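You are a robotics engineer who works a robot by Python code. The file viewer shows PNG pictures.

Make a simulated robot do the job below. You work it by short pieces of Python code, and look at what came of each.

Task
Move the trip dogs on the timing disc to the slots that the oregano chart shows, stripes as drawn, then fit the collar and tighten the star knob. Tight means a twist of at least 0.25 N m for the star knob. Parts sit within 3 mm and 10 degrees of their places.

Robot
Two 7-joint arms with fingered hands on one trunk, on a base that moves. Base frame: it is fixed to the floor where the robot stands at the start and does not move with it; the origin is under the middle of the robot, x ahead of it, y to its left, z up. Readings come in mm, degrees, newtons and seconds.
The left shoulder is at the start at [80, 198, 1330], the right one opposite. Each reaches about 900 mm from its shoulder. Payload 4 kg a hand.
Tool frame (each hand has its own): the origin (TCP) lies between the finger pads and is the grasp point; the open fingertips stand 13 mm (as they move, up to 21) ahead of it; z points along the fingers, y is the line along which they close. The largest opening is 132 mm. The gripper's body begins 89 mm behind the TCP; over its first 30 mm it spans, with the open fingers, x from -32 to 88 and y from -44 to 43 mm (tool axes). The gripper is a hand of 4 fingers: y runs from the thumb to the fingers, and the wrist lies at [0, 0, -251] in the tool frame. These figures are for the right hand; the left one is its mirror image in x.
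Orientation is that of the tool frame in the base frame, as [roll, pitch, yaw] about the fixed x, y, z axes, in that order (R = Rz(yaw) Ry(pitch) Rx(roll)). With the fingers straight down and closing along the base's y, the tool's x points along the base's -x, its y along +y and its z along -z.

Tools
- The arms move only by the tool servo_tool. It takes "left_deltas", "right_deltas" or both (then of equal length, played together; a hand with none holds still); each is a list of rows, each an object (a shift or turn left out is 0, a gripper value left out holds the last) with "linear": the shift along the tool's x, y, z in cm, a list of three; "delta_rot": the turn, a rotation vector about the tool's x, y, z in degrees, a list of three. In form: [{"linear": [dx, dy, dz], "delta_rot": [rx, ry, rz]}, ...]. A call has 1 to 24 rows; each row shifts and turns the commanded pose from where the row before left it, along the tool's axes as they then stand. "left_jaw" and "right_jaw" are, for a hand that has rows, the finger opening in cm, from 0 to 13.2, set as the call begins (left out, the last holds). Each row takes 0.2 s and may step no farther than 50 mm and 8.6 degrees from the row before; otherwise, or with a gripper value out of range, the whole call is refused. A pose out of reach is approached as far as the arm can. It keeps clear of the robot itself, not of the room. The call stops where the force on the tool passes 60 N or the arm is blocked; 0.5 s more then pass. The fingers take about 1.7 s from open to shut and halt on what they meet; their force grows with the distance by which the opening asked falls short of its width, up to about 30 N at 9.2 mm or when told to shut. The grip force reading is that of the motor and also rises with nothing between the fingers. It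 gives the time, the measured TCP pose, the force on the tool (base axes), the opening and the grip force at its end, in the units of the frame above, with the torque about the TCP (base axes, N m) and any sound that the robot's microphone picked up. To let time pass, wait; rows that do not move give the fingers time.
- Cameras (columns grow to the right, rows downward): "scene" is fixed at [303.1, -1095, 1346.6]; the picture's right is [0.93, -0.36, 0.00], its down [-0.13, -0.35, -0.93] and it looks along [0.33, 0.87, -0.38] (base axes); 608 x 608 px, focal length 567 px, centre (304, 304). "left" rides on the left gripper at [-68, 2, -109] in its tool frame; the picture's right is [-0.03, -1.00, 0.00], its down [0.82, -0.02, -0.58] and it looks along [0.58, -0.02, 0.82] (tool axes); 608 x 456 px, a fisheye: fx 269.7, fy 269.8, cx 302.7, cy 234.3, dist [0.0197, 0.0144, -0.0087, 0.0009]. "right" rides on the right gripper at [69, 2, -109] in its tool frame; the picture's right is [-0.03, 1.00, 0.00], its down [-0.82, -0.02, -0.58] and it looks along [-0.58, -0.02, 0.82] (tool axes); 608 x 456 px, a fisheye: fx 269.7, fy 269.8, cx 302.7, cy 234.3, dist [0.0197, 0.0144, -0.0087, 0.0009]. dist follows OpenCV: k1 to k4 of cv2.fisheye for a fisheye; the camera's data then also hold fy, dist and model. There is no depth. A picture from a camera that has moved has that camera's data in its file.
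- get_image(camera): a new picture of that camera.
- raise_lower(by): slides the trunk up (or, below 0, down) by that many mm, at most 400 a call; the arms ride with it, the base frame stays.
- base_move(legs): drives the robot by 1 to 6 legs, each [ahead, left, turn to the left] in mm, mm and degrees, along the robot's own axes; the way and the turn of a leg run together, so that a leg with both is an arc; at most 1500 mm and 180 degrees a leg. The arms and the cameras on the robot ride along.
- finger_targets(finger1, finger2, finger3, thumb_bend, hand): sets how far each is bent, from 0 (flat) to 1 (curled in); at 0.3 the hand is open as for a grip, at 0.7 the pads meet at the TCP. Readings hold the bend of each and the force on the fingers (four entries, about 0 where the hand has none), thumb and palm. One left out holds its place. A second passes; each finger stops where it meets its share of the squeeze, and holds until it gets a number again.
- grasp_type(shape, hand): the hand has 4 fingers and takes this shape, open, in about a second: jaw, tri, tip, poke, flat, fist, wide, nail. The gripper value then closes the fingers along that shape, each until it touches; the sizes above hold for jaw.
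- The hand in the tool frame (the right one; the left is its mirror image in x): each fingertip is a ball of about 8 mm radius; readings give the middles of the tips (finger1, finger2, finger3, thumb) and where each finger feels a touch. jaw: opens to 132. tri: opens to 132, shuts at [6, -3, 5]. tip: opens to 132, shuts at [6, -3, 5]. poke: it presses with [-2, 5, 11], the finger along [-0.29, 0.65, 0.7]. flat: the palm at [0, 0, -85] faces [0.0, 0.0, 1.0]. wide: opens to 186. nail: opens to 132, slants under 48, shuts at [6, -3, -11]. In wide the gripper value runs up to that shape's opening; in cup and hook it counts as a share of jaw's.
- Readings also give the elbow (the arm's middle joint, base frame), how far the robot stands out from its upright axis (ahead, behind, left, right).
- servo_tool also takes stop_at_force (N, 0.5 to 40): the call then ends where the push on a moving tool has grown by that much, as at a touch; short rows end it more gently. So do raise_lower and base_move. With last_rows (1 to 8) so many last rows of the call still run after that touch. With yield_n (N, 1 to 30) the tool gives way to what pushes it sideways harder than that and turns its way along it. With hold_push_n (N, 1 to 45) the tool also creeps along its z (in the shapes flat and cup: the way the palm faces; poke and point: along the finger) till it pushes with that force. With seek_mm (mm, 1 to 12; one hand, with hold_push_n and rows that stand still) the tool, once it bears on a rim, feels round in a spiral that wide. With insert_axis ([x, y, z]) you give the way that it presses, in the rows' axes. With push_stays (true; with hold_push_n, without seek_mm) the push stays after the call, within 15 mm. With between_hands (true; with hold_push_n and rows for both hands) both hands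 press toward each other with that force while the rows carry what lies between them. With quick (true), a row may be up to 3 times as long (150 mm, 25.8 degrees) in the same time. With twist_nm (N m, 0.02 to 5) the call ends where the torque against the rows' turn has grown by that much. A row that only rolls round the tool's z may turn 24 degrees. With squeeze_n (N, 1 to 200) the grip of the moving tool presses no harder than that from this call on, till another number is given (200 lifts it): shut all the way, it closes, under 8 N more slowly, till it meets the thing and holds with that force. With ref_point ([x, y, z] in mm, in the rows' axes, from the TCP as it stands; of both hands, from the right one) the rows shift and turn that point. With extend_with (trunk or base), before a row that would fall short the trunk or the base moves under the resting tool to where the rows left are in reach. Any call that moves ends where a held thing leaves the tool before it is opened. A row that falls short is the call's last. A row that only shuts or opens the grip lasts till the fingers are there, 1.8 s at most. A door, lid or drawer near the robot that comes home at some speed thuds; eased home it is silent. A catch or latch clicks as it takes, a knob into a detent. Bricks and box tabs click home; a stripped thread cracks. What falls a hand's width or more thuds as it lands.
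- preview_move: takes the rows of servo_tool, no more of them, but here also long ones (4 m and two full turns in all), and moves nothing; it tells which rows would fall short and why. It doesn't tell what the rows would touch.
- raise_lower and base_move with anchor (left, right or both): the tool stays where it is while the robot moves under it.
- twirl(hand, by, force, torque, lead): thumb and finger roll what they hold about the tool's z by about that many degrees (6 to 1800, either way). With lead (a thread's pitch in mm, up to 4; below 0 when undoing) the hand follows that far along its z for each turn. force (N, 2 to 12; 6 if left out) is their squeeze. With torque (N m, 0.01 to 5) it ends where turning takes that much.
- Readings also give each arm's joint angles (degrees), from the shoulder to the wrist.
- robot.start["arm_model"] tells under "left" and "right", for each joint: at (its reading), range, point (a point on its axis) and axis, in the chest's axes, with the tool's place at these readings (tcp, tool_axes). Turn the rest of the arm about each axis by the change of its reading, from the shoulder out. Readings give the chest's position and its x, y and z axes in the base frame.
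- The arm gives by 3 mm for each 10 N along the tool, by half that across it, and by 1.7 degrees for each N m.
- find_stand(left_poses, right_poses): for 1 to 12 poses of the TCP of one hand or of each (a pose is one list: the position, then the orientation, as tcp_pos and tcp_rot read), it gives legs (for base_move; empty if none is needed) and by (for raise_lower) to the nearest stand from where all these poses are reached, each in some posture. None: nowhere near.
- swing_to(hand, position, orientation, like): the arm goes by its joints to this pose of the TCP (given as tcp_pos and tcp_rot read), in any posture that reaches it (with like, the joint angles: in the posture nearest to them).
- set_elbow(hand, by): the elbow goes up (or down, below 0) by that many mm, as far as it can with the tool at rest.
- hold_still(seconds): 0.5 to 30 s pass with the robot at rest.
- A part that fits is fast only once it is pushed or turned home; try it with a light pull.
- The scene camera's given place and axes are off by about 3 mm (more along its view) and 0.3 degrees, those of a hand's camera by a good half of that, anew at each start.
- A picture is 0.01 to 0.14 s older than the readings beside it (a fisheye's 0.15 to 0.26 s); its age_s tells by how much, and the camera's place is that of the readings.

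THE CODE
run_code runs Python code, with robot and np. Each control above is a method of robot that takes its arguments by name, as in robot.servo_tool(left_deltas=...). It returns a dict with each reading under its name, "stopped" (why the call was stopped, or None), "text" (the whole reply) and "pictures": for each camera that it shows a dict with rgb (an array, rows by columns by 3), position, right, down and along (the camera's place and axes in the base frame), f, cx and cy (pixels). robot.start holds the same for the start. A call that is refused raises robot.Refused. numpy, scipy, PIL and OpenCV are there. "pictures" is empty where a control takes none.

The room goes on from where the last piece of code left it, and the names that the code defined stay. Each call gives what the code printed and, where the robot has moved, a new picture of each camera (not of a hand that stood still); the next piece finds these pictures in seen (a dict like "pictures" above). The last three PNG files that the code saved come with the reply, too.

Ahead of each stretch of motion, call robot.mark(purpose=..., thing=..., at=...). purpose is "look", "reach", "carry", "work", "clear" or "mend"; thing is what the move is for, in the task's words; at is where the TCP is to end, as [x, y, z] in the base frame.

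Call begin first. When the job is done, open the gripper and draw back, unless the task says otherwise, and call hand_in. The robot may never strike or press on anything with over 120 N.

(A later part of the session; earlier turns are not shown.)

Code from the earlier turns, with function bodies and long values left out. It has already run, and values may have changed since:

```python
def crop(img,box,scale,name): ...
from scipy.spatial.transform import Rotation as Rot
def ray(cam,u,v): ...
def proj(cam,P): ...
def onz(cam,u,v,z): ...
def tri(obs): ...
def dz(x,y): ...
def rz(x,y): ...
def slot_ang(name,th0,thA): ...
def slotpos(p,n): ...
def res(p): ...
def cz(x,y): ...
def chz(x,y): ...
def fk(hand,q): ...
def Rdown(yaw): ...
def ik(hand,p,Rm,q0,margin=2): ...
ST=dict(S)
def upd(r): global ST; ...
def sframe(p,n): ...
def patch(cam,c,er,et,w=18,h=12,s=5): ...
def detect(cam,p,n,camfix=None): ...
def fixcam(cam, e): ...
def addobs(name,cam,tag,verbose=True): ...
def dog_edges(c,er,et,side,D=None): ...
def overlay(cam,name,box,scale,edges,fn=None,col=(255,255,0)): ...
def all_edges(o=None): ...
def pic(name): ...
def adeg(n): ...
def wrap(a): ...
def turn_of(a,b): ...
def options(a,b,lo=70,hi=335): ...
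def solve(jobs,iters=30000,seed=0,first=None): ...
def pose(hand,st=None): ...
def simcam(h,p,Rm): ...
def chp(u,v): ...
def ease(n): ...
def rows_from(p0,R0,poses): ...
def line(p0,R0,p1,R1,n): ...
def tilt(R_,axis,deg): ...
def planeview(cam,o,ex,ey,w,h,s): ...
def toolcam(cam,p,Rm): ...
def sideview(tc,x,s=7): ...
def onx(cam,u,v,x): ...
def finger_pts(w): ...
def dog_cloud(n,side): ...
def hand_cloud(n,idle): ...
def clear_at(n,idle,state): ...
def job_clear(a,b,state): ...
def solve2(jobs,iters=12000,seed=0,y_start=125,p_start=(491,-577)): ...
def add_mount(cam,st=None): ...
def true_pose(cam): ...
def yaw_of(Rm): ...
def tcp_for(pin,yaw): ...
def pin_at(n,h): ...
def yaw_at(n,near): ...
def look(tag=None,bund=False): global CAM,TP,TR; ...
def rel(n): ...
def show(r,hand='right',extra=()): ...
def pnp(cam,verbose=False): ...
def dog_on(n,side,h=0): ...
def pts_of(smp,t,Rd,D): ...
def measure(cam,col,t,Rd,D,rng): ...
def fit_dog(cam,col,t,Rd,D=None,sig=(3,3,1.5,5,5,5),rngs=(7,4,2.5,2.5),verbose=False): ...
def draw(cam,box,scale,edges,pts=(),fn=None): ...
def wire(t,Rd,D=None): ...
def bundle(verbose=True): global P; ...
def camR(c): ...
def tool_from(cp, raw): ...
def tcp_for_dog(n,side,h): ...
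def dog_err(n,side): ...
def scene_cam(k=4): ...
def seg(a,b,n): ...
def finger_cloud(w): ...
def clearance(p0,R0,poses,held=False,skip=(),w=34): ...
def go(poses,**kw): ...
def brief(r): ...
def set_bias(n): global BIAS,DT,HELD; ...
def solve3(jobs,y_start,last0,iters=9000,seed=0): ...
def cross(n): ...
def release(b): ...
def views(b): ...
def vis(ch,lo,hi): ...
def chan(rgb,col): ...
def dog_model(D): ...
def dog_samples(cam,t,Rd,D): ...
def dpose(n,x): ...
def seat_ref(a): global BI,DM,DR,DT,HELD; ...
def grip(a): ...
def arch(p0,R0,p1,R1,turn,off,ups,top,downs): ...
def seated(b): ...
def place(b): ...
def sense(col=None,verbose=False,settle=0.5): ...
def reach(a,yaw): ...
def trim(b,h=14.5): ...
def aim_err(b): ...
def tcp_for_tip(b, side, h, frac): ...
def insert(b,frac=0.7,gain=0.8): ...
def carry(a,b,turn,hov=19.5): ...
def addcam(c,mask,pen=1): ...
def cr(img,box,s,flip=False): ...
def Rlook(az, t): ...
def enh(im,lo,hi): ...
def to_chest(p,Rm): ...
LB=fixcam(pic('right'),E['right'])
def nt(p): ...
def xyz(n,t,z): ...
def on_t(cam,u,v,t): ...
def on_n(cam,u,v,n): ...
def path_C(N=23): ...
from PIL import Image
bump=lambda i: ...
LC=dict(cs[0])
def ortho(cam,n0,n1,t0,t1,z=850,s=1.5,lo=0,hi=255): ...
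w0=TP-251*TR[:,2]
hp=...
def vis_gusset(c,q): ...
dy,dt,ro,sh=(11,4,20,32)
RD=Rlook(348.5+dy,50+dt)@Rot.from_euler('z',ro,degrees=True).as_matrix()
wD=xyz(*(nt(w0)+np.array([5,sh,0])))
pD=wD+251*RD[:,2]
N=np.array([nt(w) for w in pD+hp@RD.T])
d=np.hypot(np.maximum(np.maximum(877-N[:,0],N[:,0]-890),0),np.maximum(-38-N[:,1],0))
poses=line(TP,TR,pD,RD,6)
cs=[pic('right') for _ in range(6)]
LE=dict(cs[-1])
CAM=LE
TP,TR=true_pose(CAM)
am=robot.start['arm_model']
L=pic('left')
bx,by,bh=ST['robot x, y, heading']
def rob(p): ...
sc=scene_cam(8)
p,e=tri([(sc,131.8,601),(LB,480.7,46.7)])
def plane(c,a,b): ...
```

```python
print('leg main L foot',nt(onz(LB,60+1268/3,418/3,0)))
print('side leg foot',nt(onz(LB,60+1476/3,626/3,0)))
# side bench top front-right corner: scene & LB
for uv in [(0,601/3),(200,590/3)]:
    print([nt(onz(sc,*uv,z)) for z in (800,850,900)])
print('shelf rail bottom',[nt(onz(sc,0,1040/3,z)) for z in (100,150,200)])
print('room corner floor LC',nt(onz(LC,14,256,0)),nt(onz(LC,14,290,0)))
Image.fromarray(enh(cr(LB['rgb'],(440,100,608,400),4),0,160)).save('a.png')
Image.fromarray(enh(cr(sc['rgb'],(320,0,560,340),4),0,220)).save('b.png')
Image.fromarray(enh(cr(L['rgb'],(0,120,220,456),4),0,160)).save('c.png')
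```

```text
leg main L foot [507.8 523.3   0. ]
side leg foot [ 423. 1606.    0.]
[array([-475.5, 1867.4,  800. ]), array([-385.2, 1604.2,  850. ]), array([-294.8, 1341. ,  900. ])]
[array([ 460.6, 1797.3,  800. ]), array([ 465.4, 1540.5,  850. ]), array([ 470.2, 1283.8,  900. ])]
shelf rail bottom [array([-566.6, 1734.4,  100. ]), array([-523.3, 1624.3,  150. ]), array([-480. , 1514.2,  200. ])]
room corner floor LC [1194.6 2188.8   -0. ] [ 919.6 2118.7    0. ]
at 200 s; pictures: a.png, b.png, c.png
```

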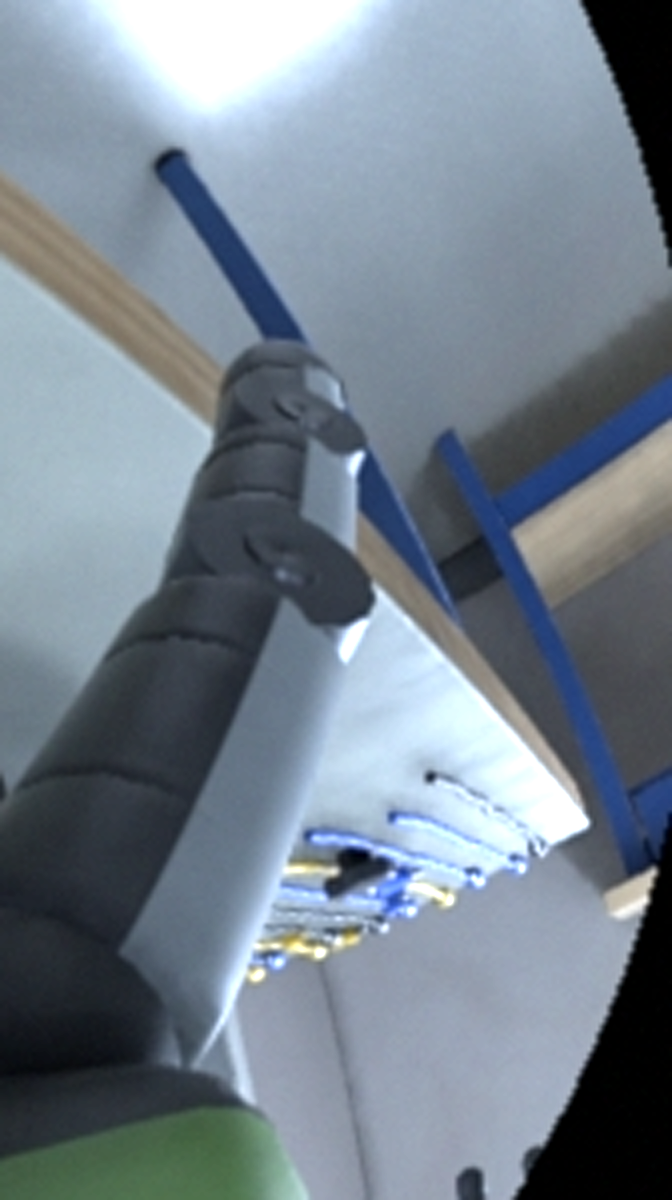

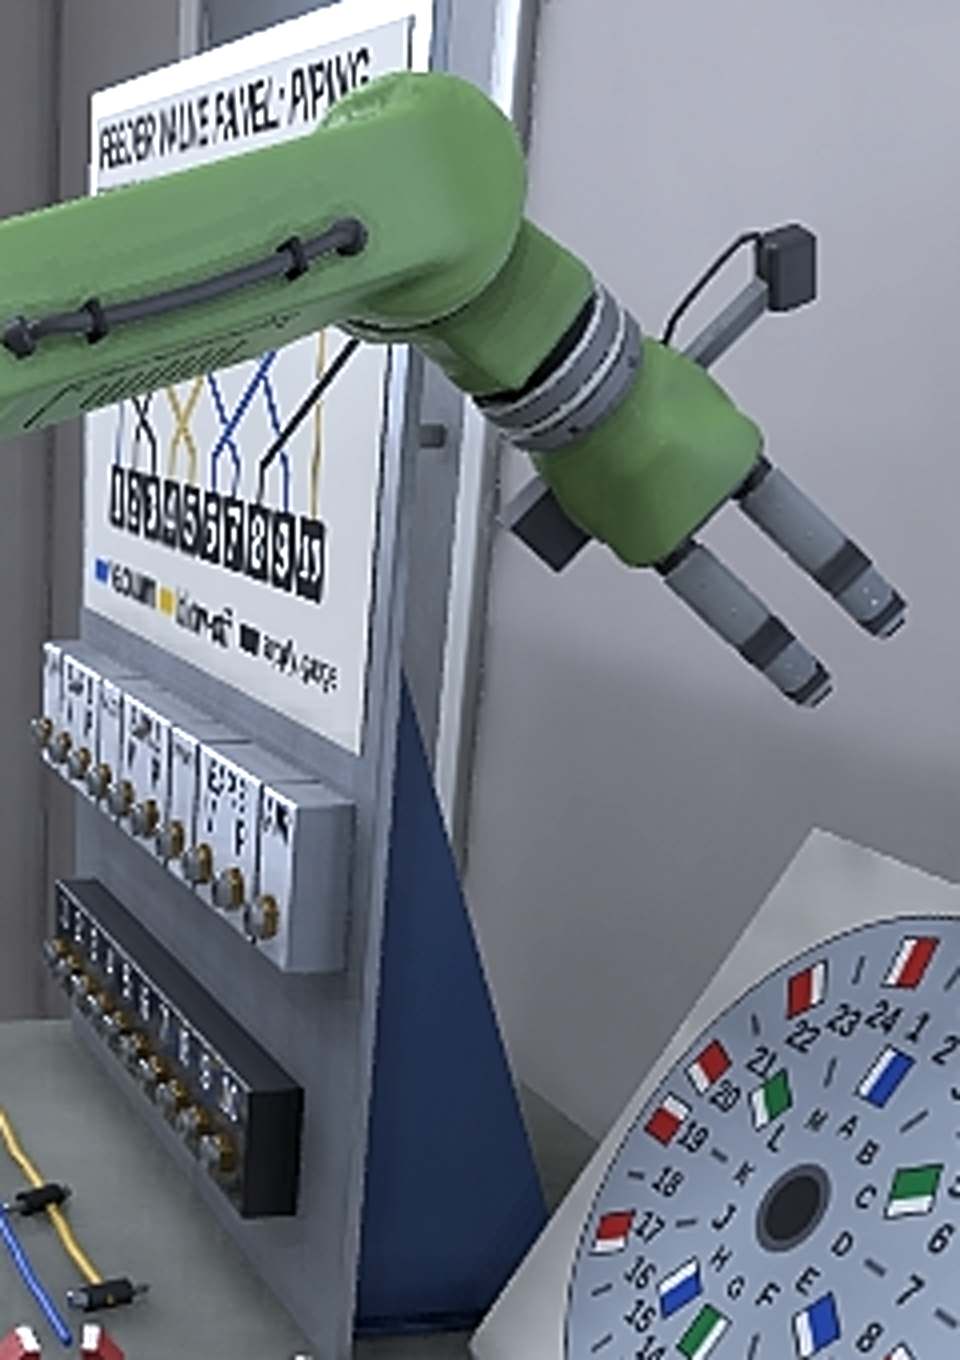

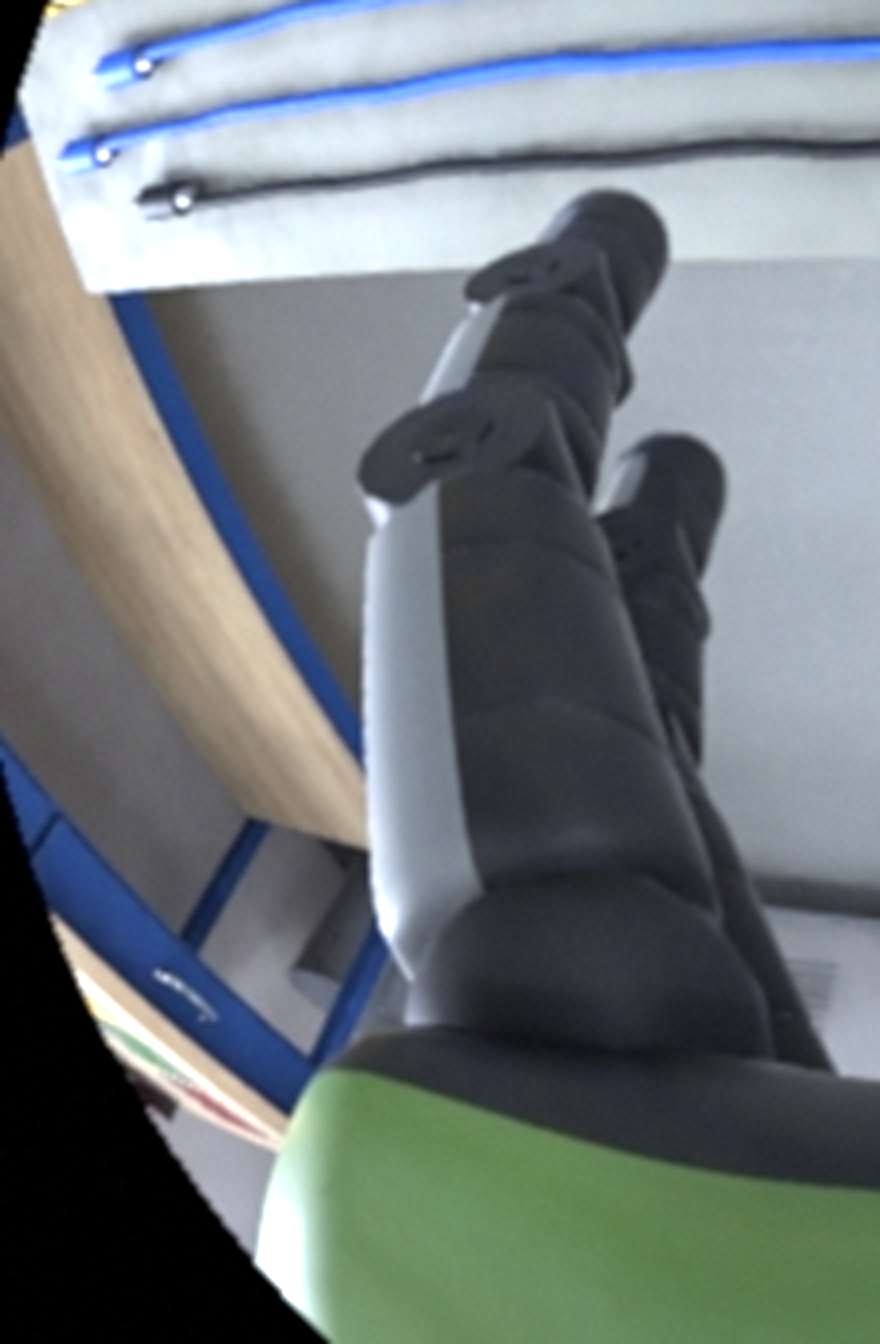

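```python
def on_n(c,u,v,n):
    o,d=ray(c,u,v); o=nt(o); d=nt(d); return o+d*(n-o[0])/d[0]
def on_t(c,u,v,t):
    o,d=ray(c,u,v); o=nt(o); d=nt(d); return o+d*(t-o[1])/d[1]
def azline(c,u,v):
    o,d=ray(c,u,v); o=nt(o); d=nt(d); return o[:2],d[:2]/np.linalg.norm(d[:2])
def cross2(a,b):
    s=np.linalg.solve(np.array([a[1],-b[1]]).T,b[0]-a[0]); return a[0]+a[1]*s[0]
print('near frame outer', cross2(azline(LE,20,203),azline(sc,452,60)), cross2(azline(LE,60,222),azline(sc,440,150)))
print('near frame white', cross2(azline(LE,20,206),azline(sc,446,60)))
print('room corner', cross2(azline(LE,20,263),azline(sc,334,20)))
print('far frame', cross2(azline(LE,20,252),azline(sc,367,5)))
for nn in (1190,1170,1150,1130,1110):
    print(nn,'bar',on_n(LE,30,234,nn),on_n(LE,70,248,nn),'standoff root',on_n(LE,69,232,nn),'scene standoff',on_n(sc,431,109,nn),on_n(sc,425,109,nn))
print('left gusset toe',nt(onz(LC,42,265,853)),'heel',nt(onz(LC,41,322,850)), 'plate toe',nt(onz(LC,40,269,856)))
for uv in [(0,279),(20,274)]: print('hyp',on_t(LC,*uv,495))
for uv in [(5,330),(40,319),(80,307)]: print('hypLE',on_t(LE,*uv,495))
print('panel back',nt(onz(LC,60,326,850)),nt(onz(LC,90,333,850)))
print('collar',[nt(onz(LE,215+430/20-.5,280+420/20-.5,z)) for z in (856,860,864)])
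print('rim',nt(onz(LE,215+650/20-.5,280+420/20-.5,860)),nt(onz(LE,215+712/20-.5,280+430/20-.5,850)),nt(onz(LE,215+450/20-.5,280+165/20-.5,860)),nt(onz(LE,215+420/20-.5,280+675/20-.5,860)))
print('panel left end',on_n(sc,342.5,23,875),on_n(sc,338,255,877),on_n(sc,427,2,877))
print(robot.start['arm_model']['left'])
```

```text
near frame outer [1179.1  569.7] [1179.   598.9]
near frame white [1192.3  643.5]
room corner [1199.2 2196. ]
far frame [1191.7 1520.9]
1190 bar [1190.   944.9 1039.6] [1190.   970.8  844. ] standoff root [1190.   716.5  970.8] scene standoff [1190.   722.5 1252.8] [1190.   772.9 1250.2]
1170 bar [1170.   842.3 1067.8] [1170.   865.8  890.4] standoff root [1170.   635.  1005.4] scene standoff [1170.   671.3 1255.5] [1170.   720.2 1253.1]
1150 bar [1150.   739.6 1096.1] [1150.   760.8  936.8] standoff root [1150.   553.5 1040.1] scene standoff [1150.   620.  1258.3] [1150.   667.5 1255.9]
1130 bar [1130.   637.  1124.3] [1130.   655.7  983.1] standoff root [1130.   472.1 1074.7] scene standoff [1130.   568.8 1261.1] [1130.   614.7 1258.8]
1110 bar [1110.   534.4 1152.6] [1110.   550.7 1029.5] standoff root [1110.   390.6 1109.3] scene standoff [1110.   517.5 1263.9] [1110.   562.  1261.6]
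left gusset toe [1029.   492.7  853. ] heel [880.2 482.  850. ] plate toe [1017.7  496.1  856. ]
hyp [973.5 495.  981.3]
hyp [994.4 495.  921.7]
hypLE [ 896.7  495.  1194.6]
hypLE [ 927.9  495.  1111.5]
hypLE [ 965.9  495.  1006.6]
panel back [882.1 395.7 850. ] [881.1 283.4 850. ]
collar [array([1004.9,  130.6,  856. ]), array([1004.6,  128.2,  860. ]), array([1004.4,  125.8,  864. ])]
rim [1004.4  102.3  860. ] [1003.9  100.5  850. ] [1031.1  126.2  860. ] [978.3 129.2 860. ]
panel left end [ 875.   575.  1472.9] [877.  576.2 850.2] [ 877.   -25.8 1457.3]
{'at': [-34.27, -0.82, 67.17, 51.6, 106.3, 163.33, -129.41], 'range': [[-107.0, 107.0], [-66.0, 124.0], [-26.0, 95.0], [2.0, 147.0], [-164.0, 164.0], [-164.0, 164.0], [-172.0, 172.0]], 'point': [[77.6, 199.0, 100.1], [77.8, 198.9, 0.1], [76.1, 200.1, -167.9], [215.2, 105.3, -201.9], [300.4, 47.2, -187.8], [451.7, -55.9, -90.2], [451.9, -56.0, -160.2]], 'axis': [[-0.0016, 0.001, 1.0], [-0.5632, -0.8264, -0.0001], [-0.5632, -0.8264, -0.0001], [-0.5632, -0.8264, -0.0001], [-0.7292, 0.497, -0.4704], [-0.5509, 0.6695, 0.4982], [-0.0023, 0.0011, 1.0]], 'slides': [False, False, False, False, False, False, False], 'tcp': [452.3, -56.2, -341.5], 'tool_axes': [[-1.0, -0.0001, -0.0023], [-0.0001, 1.0, -0.0011], [0.0023, -0.0011, -1.0]]}
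at 200 s; pictures: none, as the robot has not moved
```

```python
COL=xyz(1004.5,127.5,850)
def from_rob(x,y,z,b=None):
    b=ST['robot x, y, heading'] if b is None else b
    c,s=np.cos(np.radians(b[2])),np.sin(np.radians(b[2])); return np.array([b[0]+c*x-s*y,b[1]+s*x+c*y,z])
TP,TR=true_pose(pic('right'))
pH=from_rob(290,-400,1090); RH=Rdown(348.5-45)
def wrist_path(p0,R0,p1,R1,N,rotpow=1.0):
    w0=p0-251*R0[:,2]; w1=p1-251*R1[:,2]; rv=Rot.from_matrix(R0.T@R1).as_rotvec(); out=[]
    for s in ease(N):
        Rm=R0@Rot.from_rotvec(rv*s**rotpow).as_matrix(); out.append((w0+(w1-w0)*s+251*Rm[:,2],Rm))
    return out
poses=wrist_path(TP,TR,pH,RH,20)
rows=rows_from(TP,TR,poses); print(max(np.linalg.norm(r['linear']) for r in rows),max(np.linalg.norm(r['delta_rot']) for r in rows))
for p,Rm in poses[::3]:
    N=np.array([nt(w) for w in p+hp@Rm.T])
    d=np.hypot(np.maximum(np.maximum(875-N[:,0],N[:,0]-884),0),np.maximum(-38-N[:,1],0))
    print(nt(p),'panel',round(d.min()))
print(robot.preview_move(right_deltas=rows)['text'])
```

```text
3.9326095547821454 3.367802624879126
[1005.5 -143.5 1221.8] panel 62
[ 922.8 -219.1 1189.3] panel 64
[ 835.1 -291.9 1160.3] panel 136
[ 743.3 -361.6 1135.4] panel 232
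[ 648.4 -428.  1115.3] panel 333
[ 551.3 -491.  1100.4] panel 437
[ 453.3 -550.3 1091.1] panel 542
right hand would fall short: row 17, 18, 19, 20 (row 17: the arm would meet the robot's body; short by 10.0 mm and 1.0 degrees; no clear posture reaches the last pose from here; it does with the base 0.0 mm ahead and 100.0 to the left; it does with the tool turned by [-3.0, -15.0, 0.0] degrees about the base axes; with extend_with the robot looks for a place from which the rows are in reach)
right fingertips at the last pose, as now bent (base frame): [[300.0, -665.0, 1083.0], [280.0, -635.0, 1083.0], [386.0, -565.0, 1098.0], [406.0, -595.0, 1097.0]]
at 200 s; pictures: scene
```

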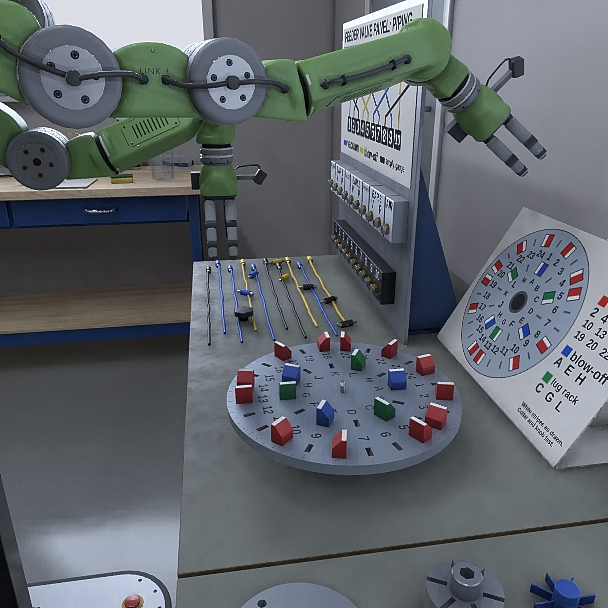

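```python
pH=from_rob(375,-420,1090); RH=Rdown(348.5-40)
poses=wrist_path(TP,TR,pH,RH,17)
robot.mark(purpose='clear',thing='valve panel',at=[float(v) for v in pH])
go(poses,right_jaw=6.0)
print(ST['text'])
```

```text
t: 204.0
left_tcp_pos: [527.9, -51.6, 1050.0]
left_tcp_rot: [179.8, -0.1, 169.0]
left_force: [0.3, -0.6, -0.4]
left_ft_torque: [-0.03, -0.03, -0.03]
left_width: 131.9
left_grasp_force: 0.1
left_shape: jaw
left_bend: [0.3, 0.3, 0.3, 0.3]
left_finger forces: [0.0, 0.0, 0.0, 0.0, 0.0, 0.0]
left_fingertips: [[-17.6, 74.5, 5.6], [17.7, 74.5, 4.5], [17.6, -74.5, 4.8], [-18.2, -74.5, 5.2]]
left_joint angles: [3.1, -49.0, 90.9, 70.8, 119.6, 148.2, -153.4]
left_elbow: [233.1, -11.5, 1217.8]
right_tcp_pos: [393.1, -667.7, 1086.7]
right_tcp_rot: [-180.0, -0.1, -51.7]
right_force: [0.0, 0.3, -0.1]
right_ft_torque: [-0.03, -0.03, 0.03]
right_width: 60.1
right_grasp_force: 0.1
right_shape: tip
right_bend: [0.52, 0.52, 0.52, 0.52]
right_finger forces: [0.1, 0.1, 0.0, 0.0, 0.0, 0.0]
right_fingertips: [[18.2, 37.7, 5.0], [-17.5, 37.8, 5.0], [-18.0, -38.0, 5.0], [18.6, -37.5, 5.8]]
right_joint angles: [37.1, -33.1, 94.7, 54.1, 113.3, 155.8, -153.2]
right_elbow: [197.4, -452.6, 1235.9]
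right joints allow a turn about the tool's z of: [330.0, -10.0]
trunk travel left (down, up): [-834.0, 6.0]
robot x, y, heading: [104.9, -189.1, -10.8]
stands out: [483.0, 275.0, 297.0, 489.0]
chest position: [107.7, -188.8, 1427.9]
chest axes: [[0.9818, -0.1899, -0.0011], [0.1899, 0.9818, 0.0005], [0.001, -0.0007, 1.0]]
stops so far: 1
at 204 s; pictures: scene, right
```

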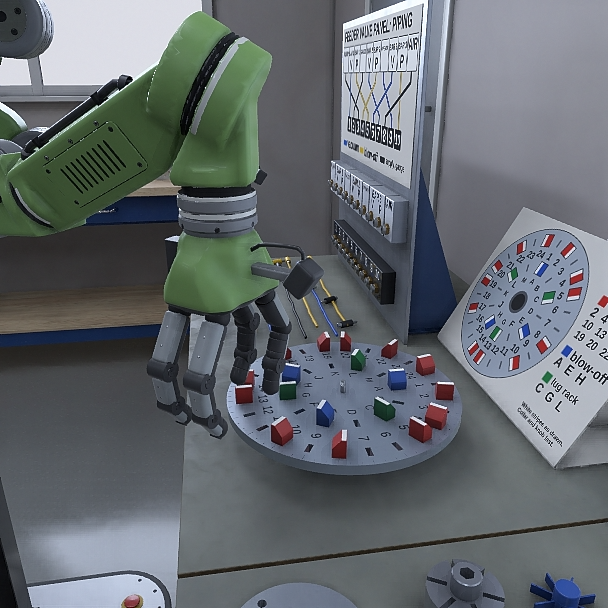

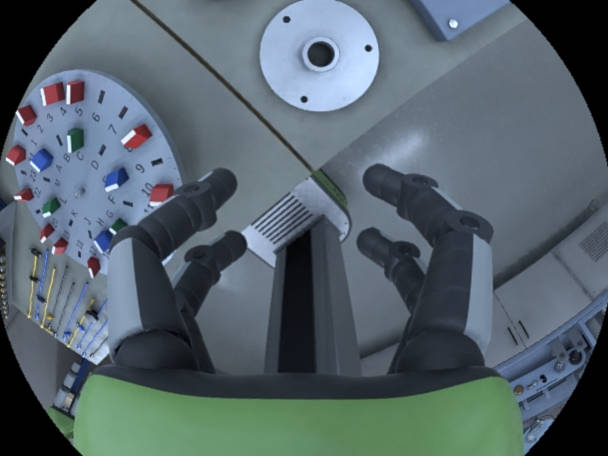

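```python
def base_nt():
    b=ST['robot x, y, heading']; q=nt(np.array([b[0],b[1],0.])); return q[0],q[1],b[2]+11.5
def leg_to(cur,tgt):
    # one arc from cur (n,t,h) to tgt (n,t,h)
    dh=np.radians(tgt[2]-cur[2]); c,s=np.cos(np.radians(cur[2])),np.sin(np.radians(cur[2]))
    d=np.array(tgt[:2])-np.array(cur[:2]); d=np.array([c*d[0]+s*d[1],-s*d[0]+c*d[1]])
    if abs(dh)<1e-6: v=d
    else:
        V=np.array([[np.sin(dh),-(1-np.cos(dh))],[1-np.cos(dh),np.sin(dh)]])/dh; v=np.linalg.solve(V,d)
    return [round(float(v[0]),1),round(float(v[1]),1),round(float(np.degrees(dh)),2)]
cur=base_nt(); print(cur)
Rr=668; cen=np.array([808,400.])
def orbit(a): return (cen[0]-Rr*np.cos(np.radians(a)),cen[1]+Rr*np.sin(np.radians(a)),-a)
legs=[leg_to(cur,orbit(0)),leg_to(orbit(0),orbit(42))]; print(legs,orbit(42),orbit(90))
LK0=pic('left'); SK0=sc
o=orbit(42); b=[*xyz(o[0],o[1],0)[:2],o[2]-11.5]
tl=from_rob(*rob(np.array(ST['left_tcp_pos'])),b); print(nt(tl))
robot.mark(purpose='reach',thing='collar',at=[float(v) for v in tl])
upd(robot.base_move(legs=legs))
print(ST['text']); print(base_nt())
L1=pic('left'); Image.fromarray(L1['rgb']).resize((1216,912),Image.LANCZOS).save('a.png')
sc=scene_cam(6); Image.fromarray(cr(sc['rgb'],(0,0,460,460),3)).save('b.png')
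```

```text
(np.float64(140.49457791301703), np.float64(-164.3900653234349), 0.6999999999999993)
[[3.0, 564.4, -0.7], [0.0, 489.7, -42.0]] (np.float64(311.57925658110065), np.float64(846.9792450477173), -42) (np.float64(808.0), np.float64(1068.0), -90)
[ 744.6  745.5 1050. ]
t: 210.3
left_tcp_pos: [878.0, 580.7, 1050.2]
left_tcp_rot: [179.8, -0.1, 126.0]
left_force: [0.4, 0.3, -0.2]
left_ft_torque: [-0.03, 0.0, -0.03]
left_width: 131.9
left_grasp_force: 0.1
left_shape: jaw
left_bend: [0.3, 0.3, 0.3, 0.3]
left_finger forces: [0.1, 0.1, 0.0, 0.0, 0.0, 0.0]
left_fingertips: [[-17.6, 74.5, 5.6], [17.7, 74.5, 4.5], [17.6, -74.5, 4.8], [-18.2, -74.5, 5.2]]
left_joint angles: [3.1, -49.0, 90.9, 70.8, 119.6, 148.2, -153.4]
left_elbow: [691.5, 810.4, 1215.0]
right_tcp_pos: [356.9, 221.8, 1086.9]
right_tcp_rot: [-179.8, -0.1, -94.6]
right_force: [-0.7, -0.7, -0.1]
right_ft_torque: [-0.02, 0.01, 0.0]
right_width: 60.1
right_grasp_force: 0.0
right_shape: tip
right_bend: [0.52, 0.52, 0.52, 0.52]
right_finger forces: [0.0, 0.0, 0.0, 0.0, 0.1, 0.0]
right_fingertips: [[18.2, 37.7, 5.0], [-17.5, 37.8, 5.0], [-18.0, -38.0, 5.0], [18.6, -37.5, 5.8]]
right_joint angles: [37.1, -33.1, 94.7, 54.2, 113.4, 155.8, -153.2]
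right_elbow: [360.9, 515.2, 1240.7]
trunk travel left (down, up): [-837.0, 3.0]
robot x, y, heading: [480.5, 770.1, -54.1]
stands out: [483.0, 275.0, 296.0, 491.0]
chest position: [475.8, 765.5, 1427.8]
chest axes: [[0.5877, -0.8091, -0.0012], [0.8091, 0.5877, 0.0021], [-0.001, -0.0023, 1.0]]
stops so far: 1
(np.float64(317.32057427562506), np.float64(850.4363075159641), -42.6)
at 210 s; pictures: scene, right, left, a.png, b.png
```

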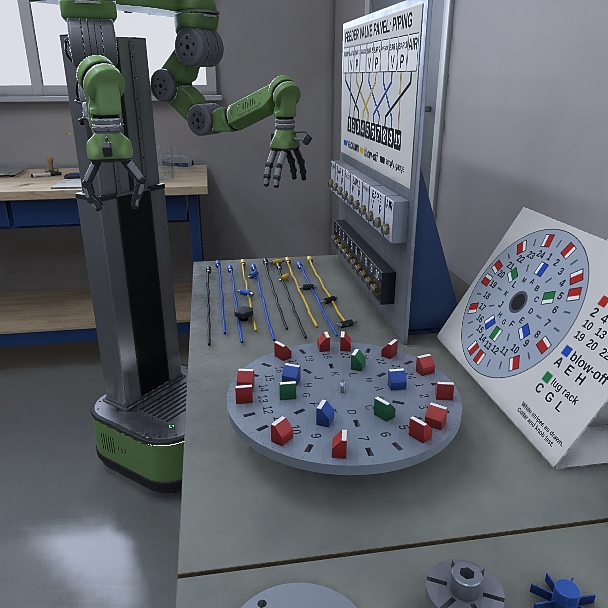

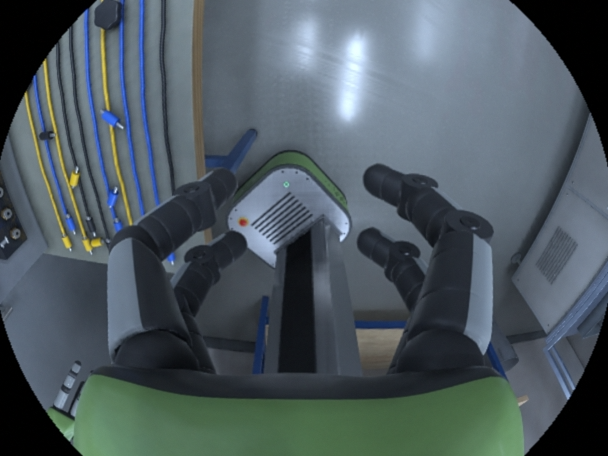

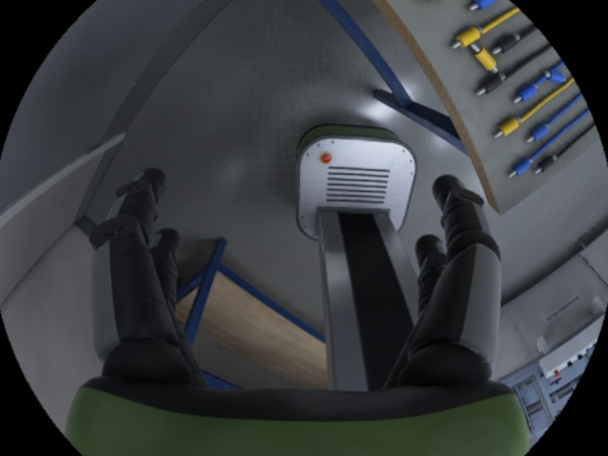

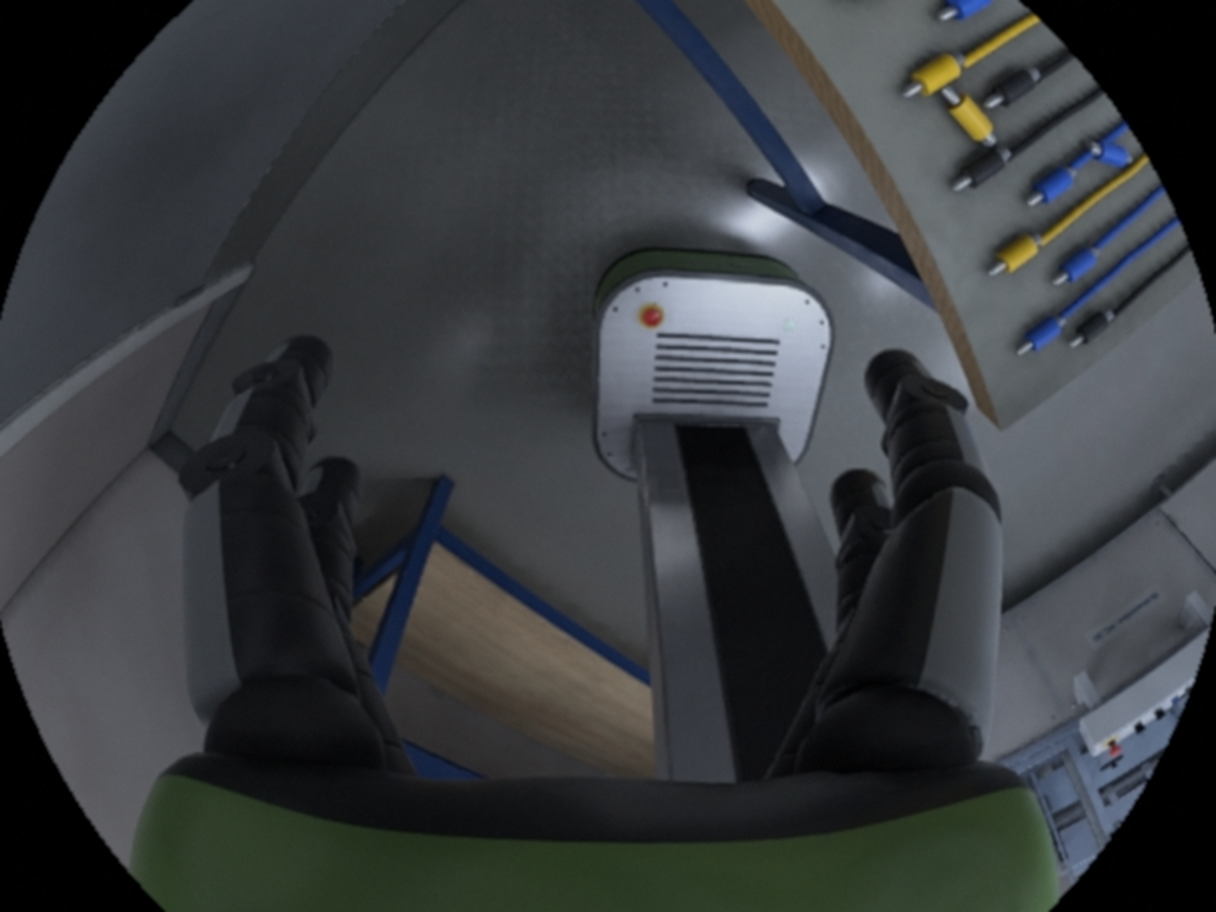

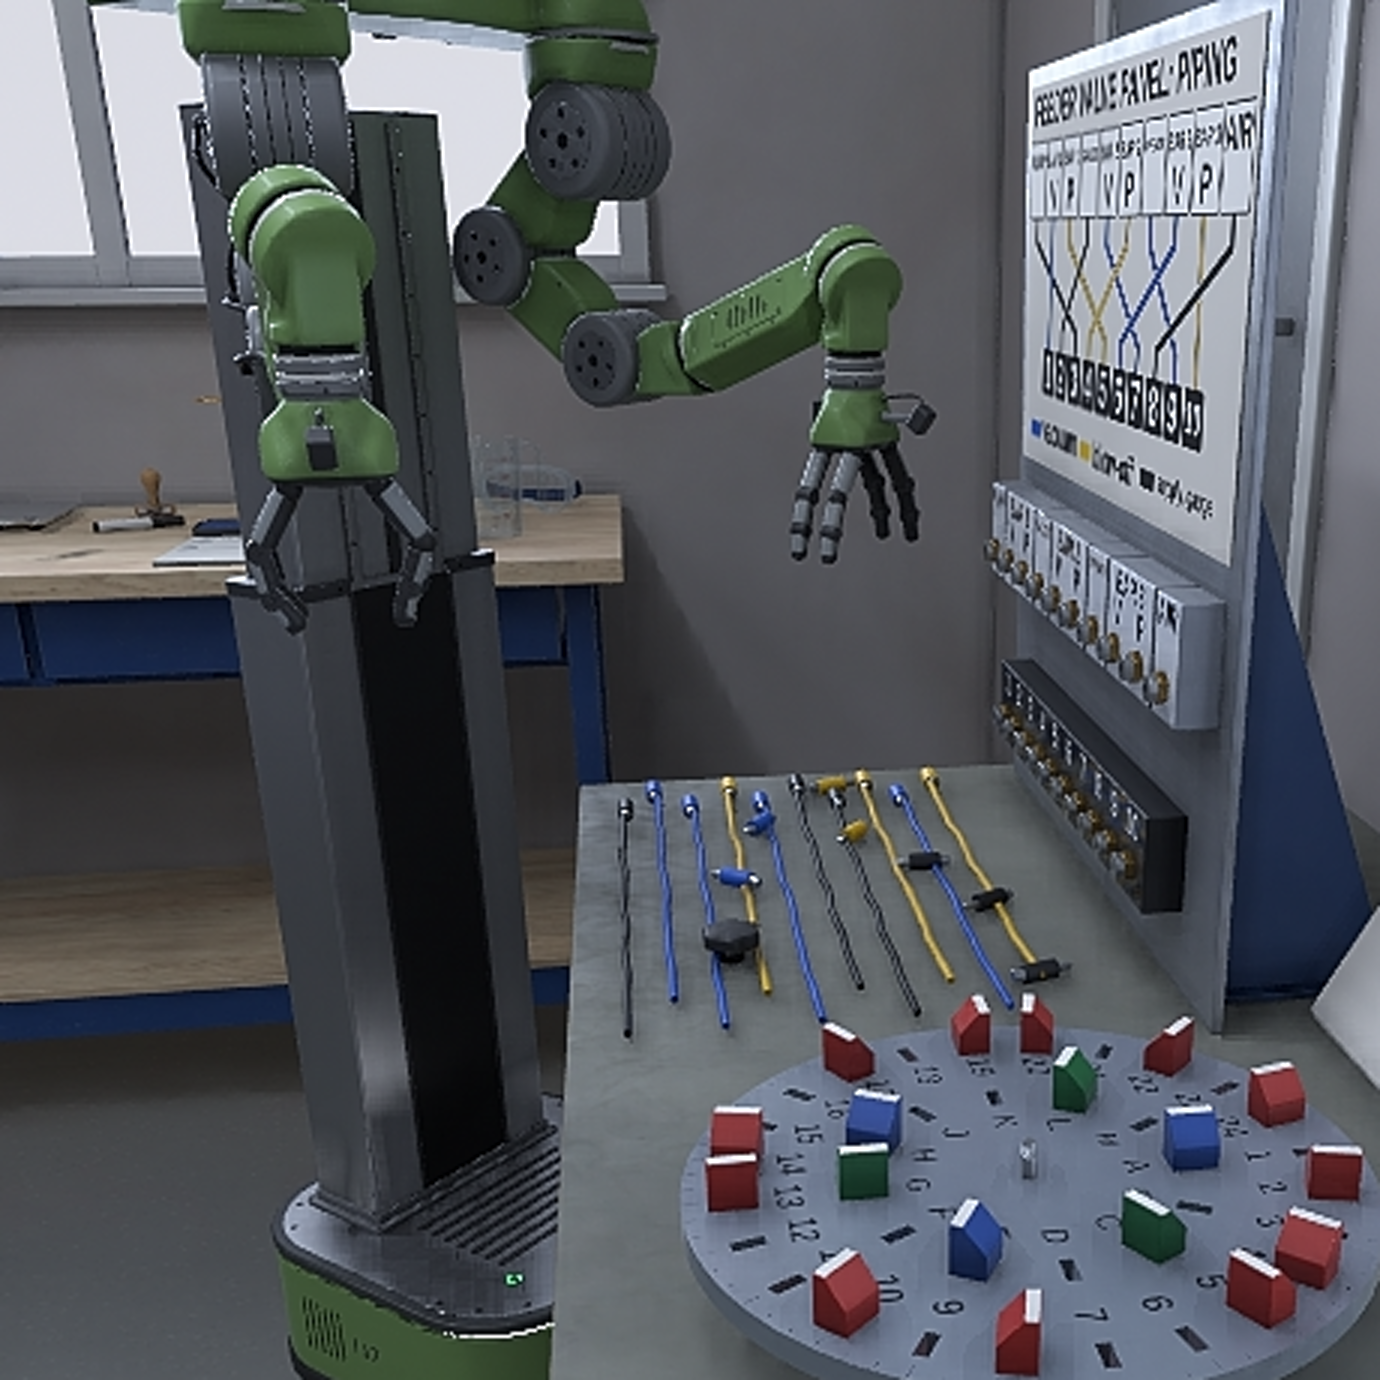

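```python
R1=pic('right'); bx,by,bh=ST['robot x, y, heading']
Image.fromarray(enh(cr(L1['rgb'],(280,0,500,200),6),0,140)).save('a.png')
Image.fromarray(enh(cr(R1['rgb'],(190,110,370,260),7),0,170)).save('b.png')
Image.fromarray(enh(cr(sc['rgb'],(40,0,330,230),5),0,200)).save('c.png')
```

```text
at 210 s; pictures: a.png, b.png, c.png
```

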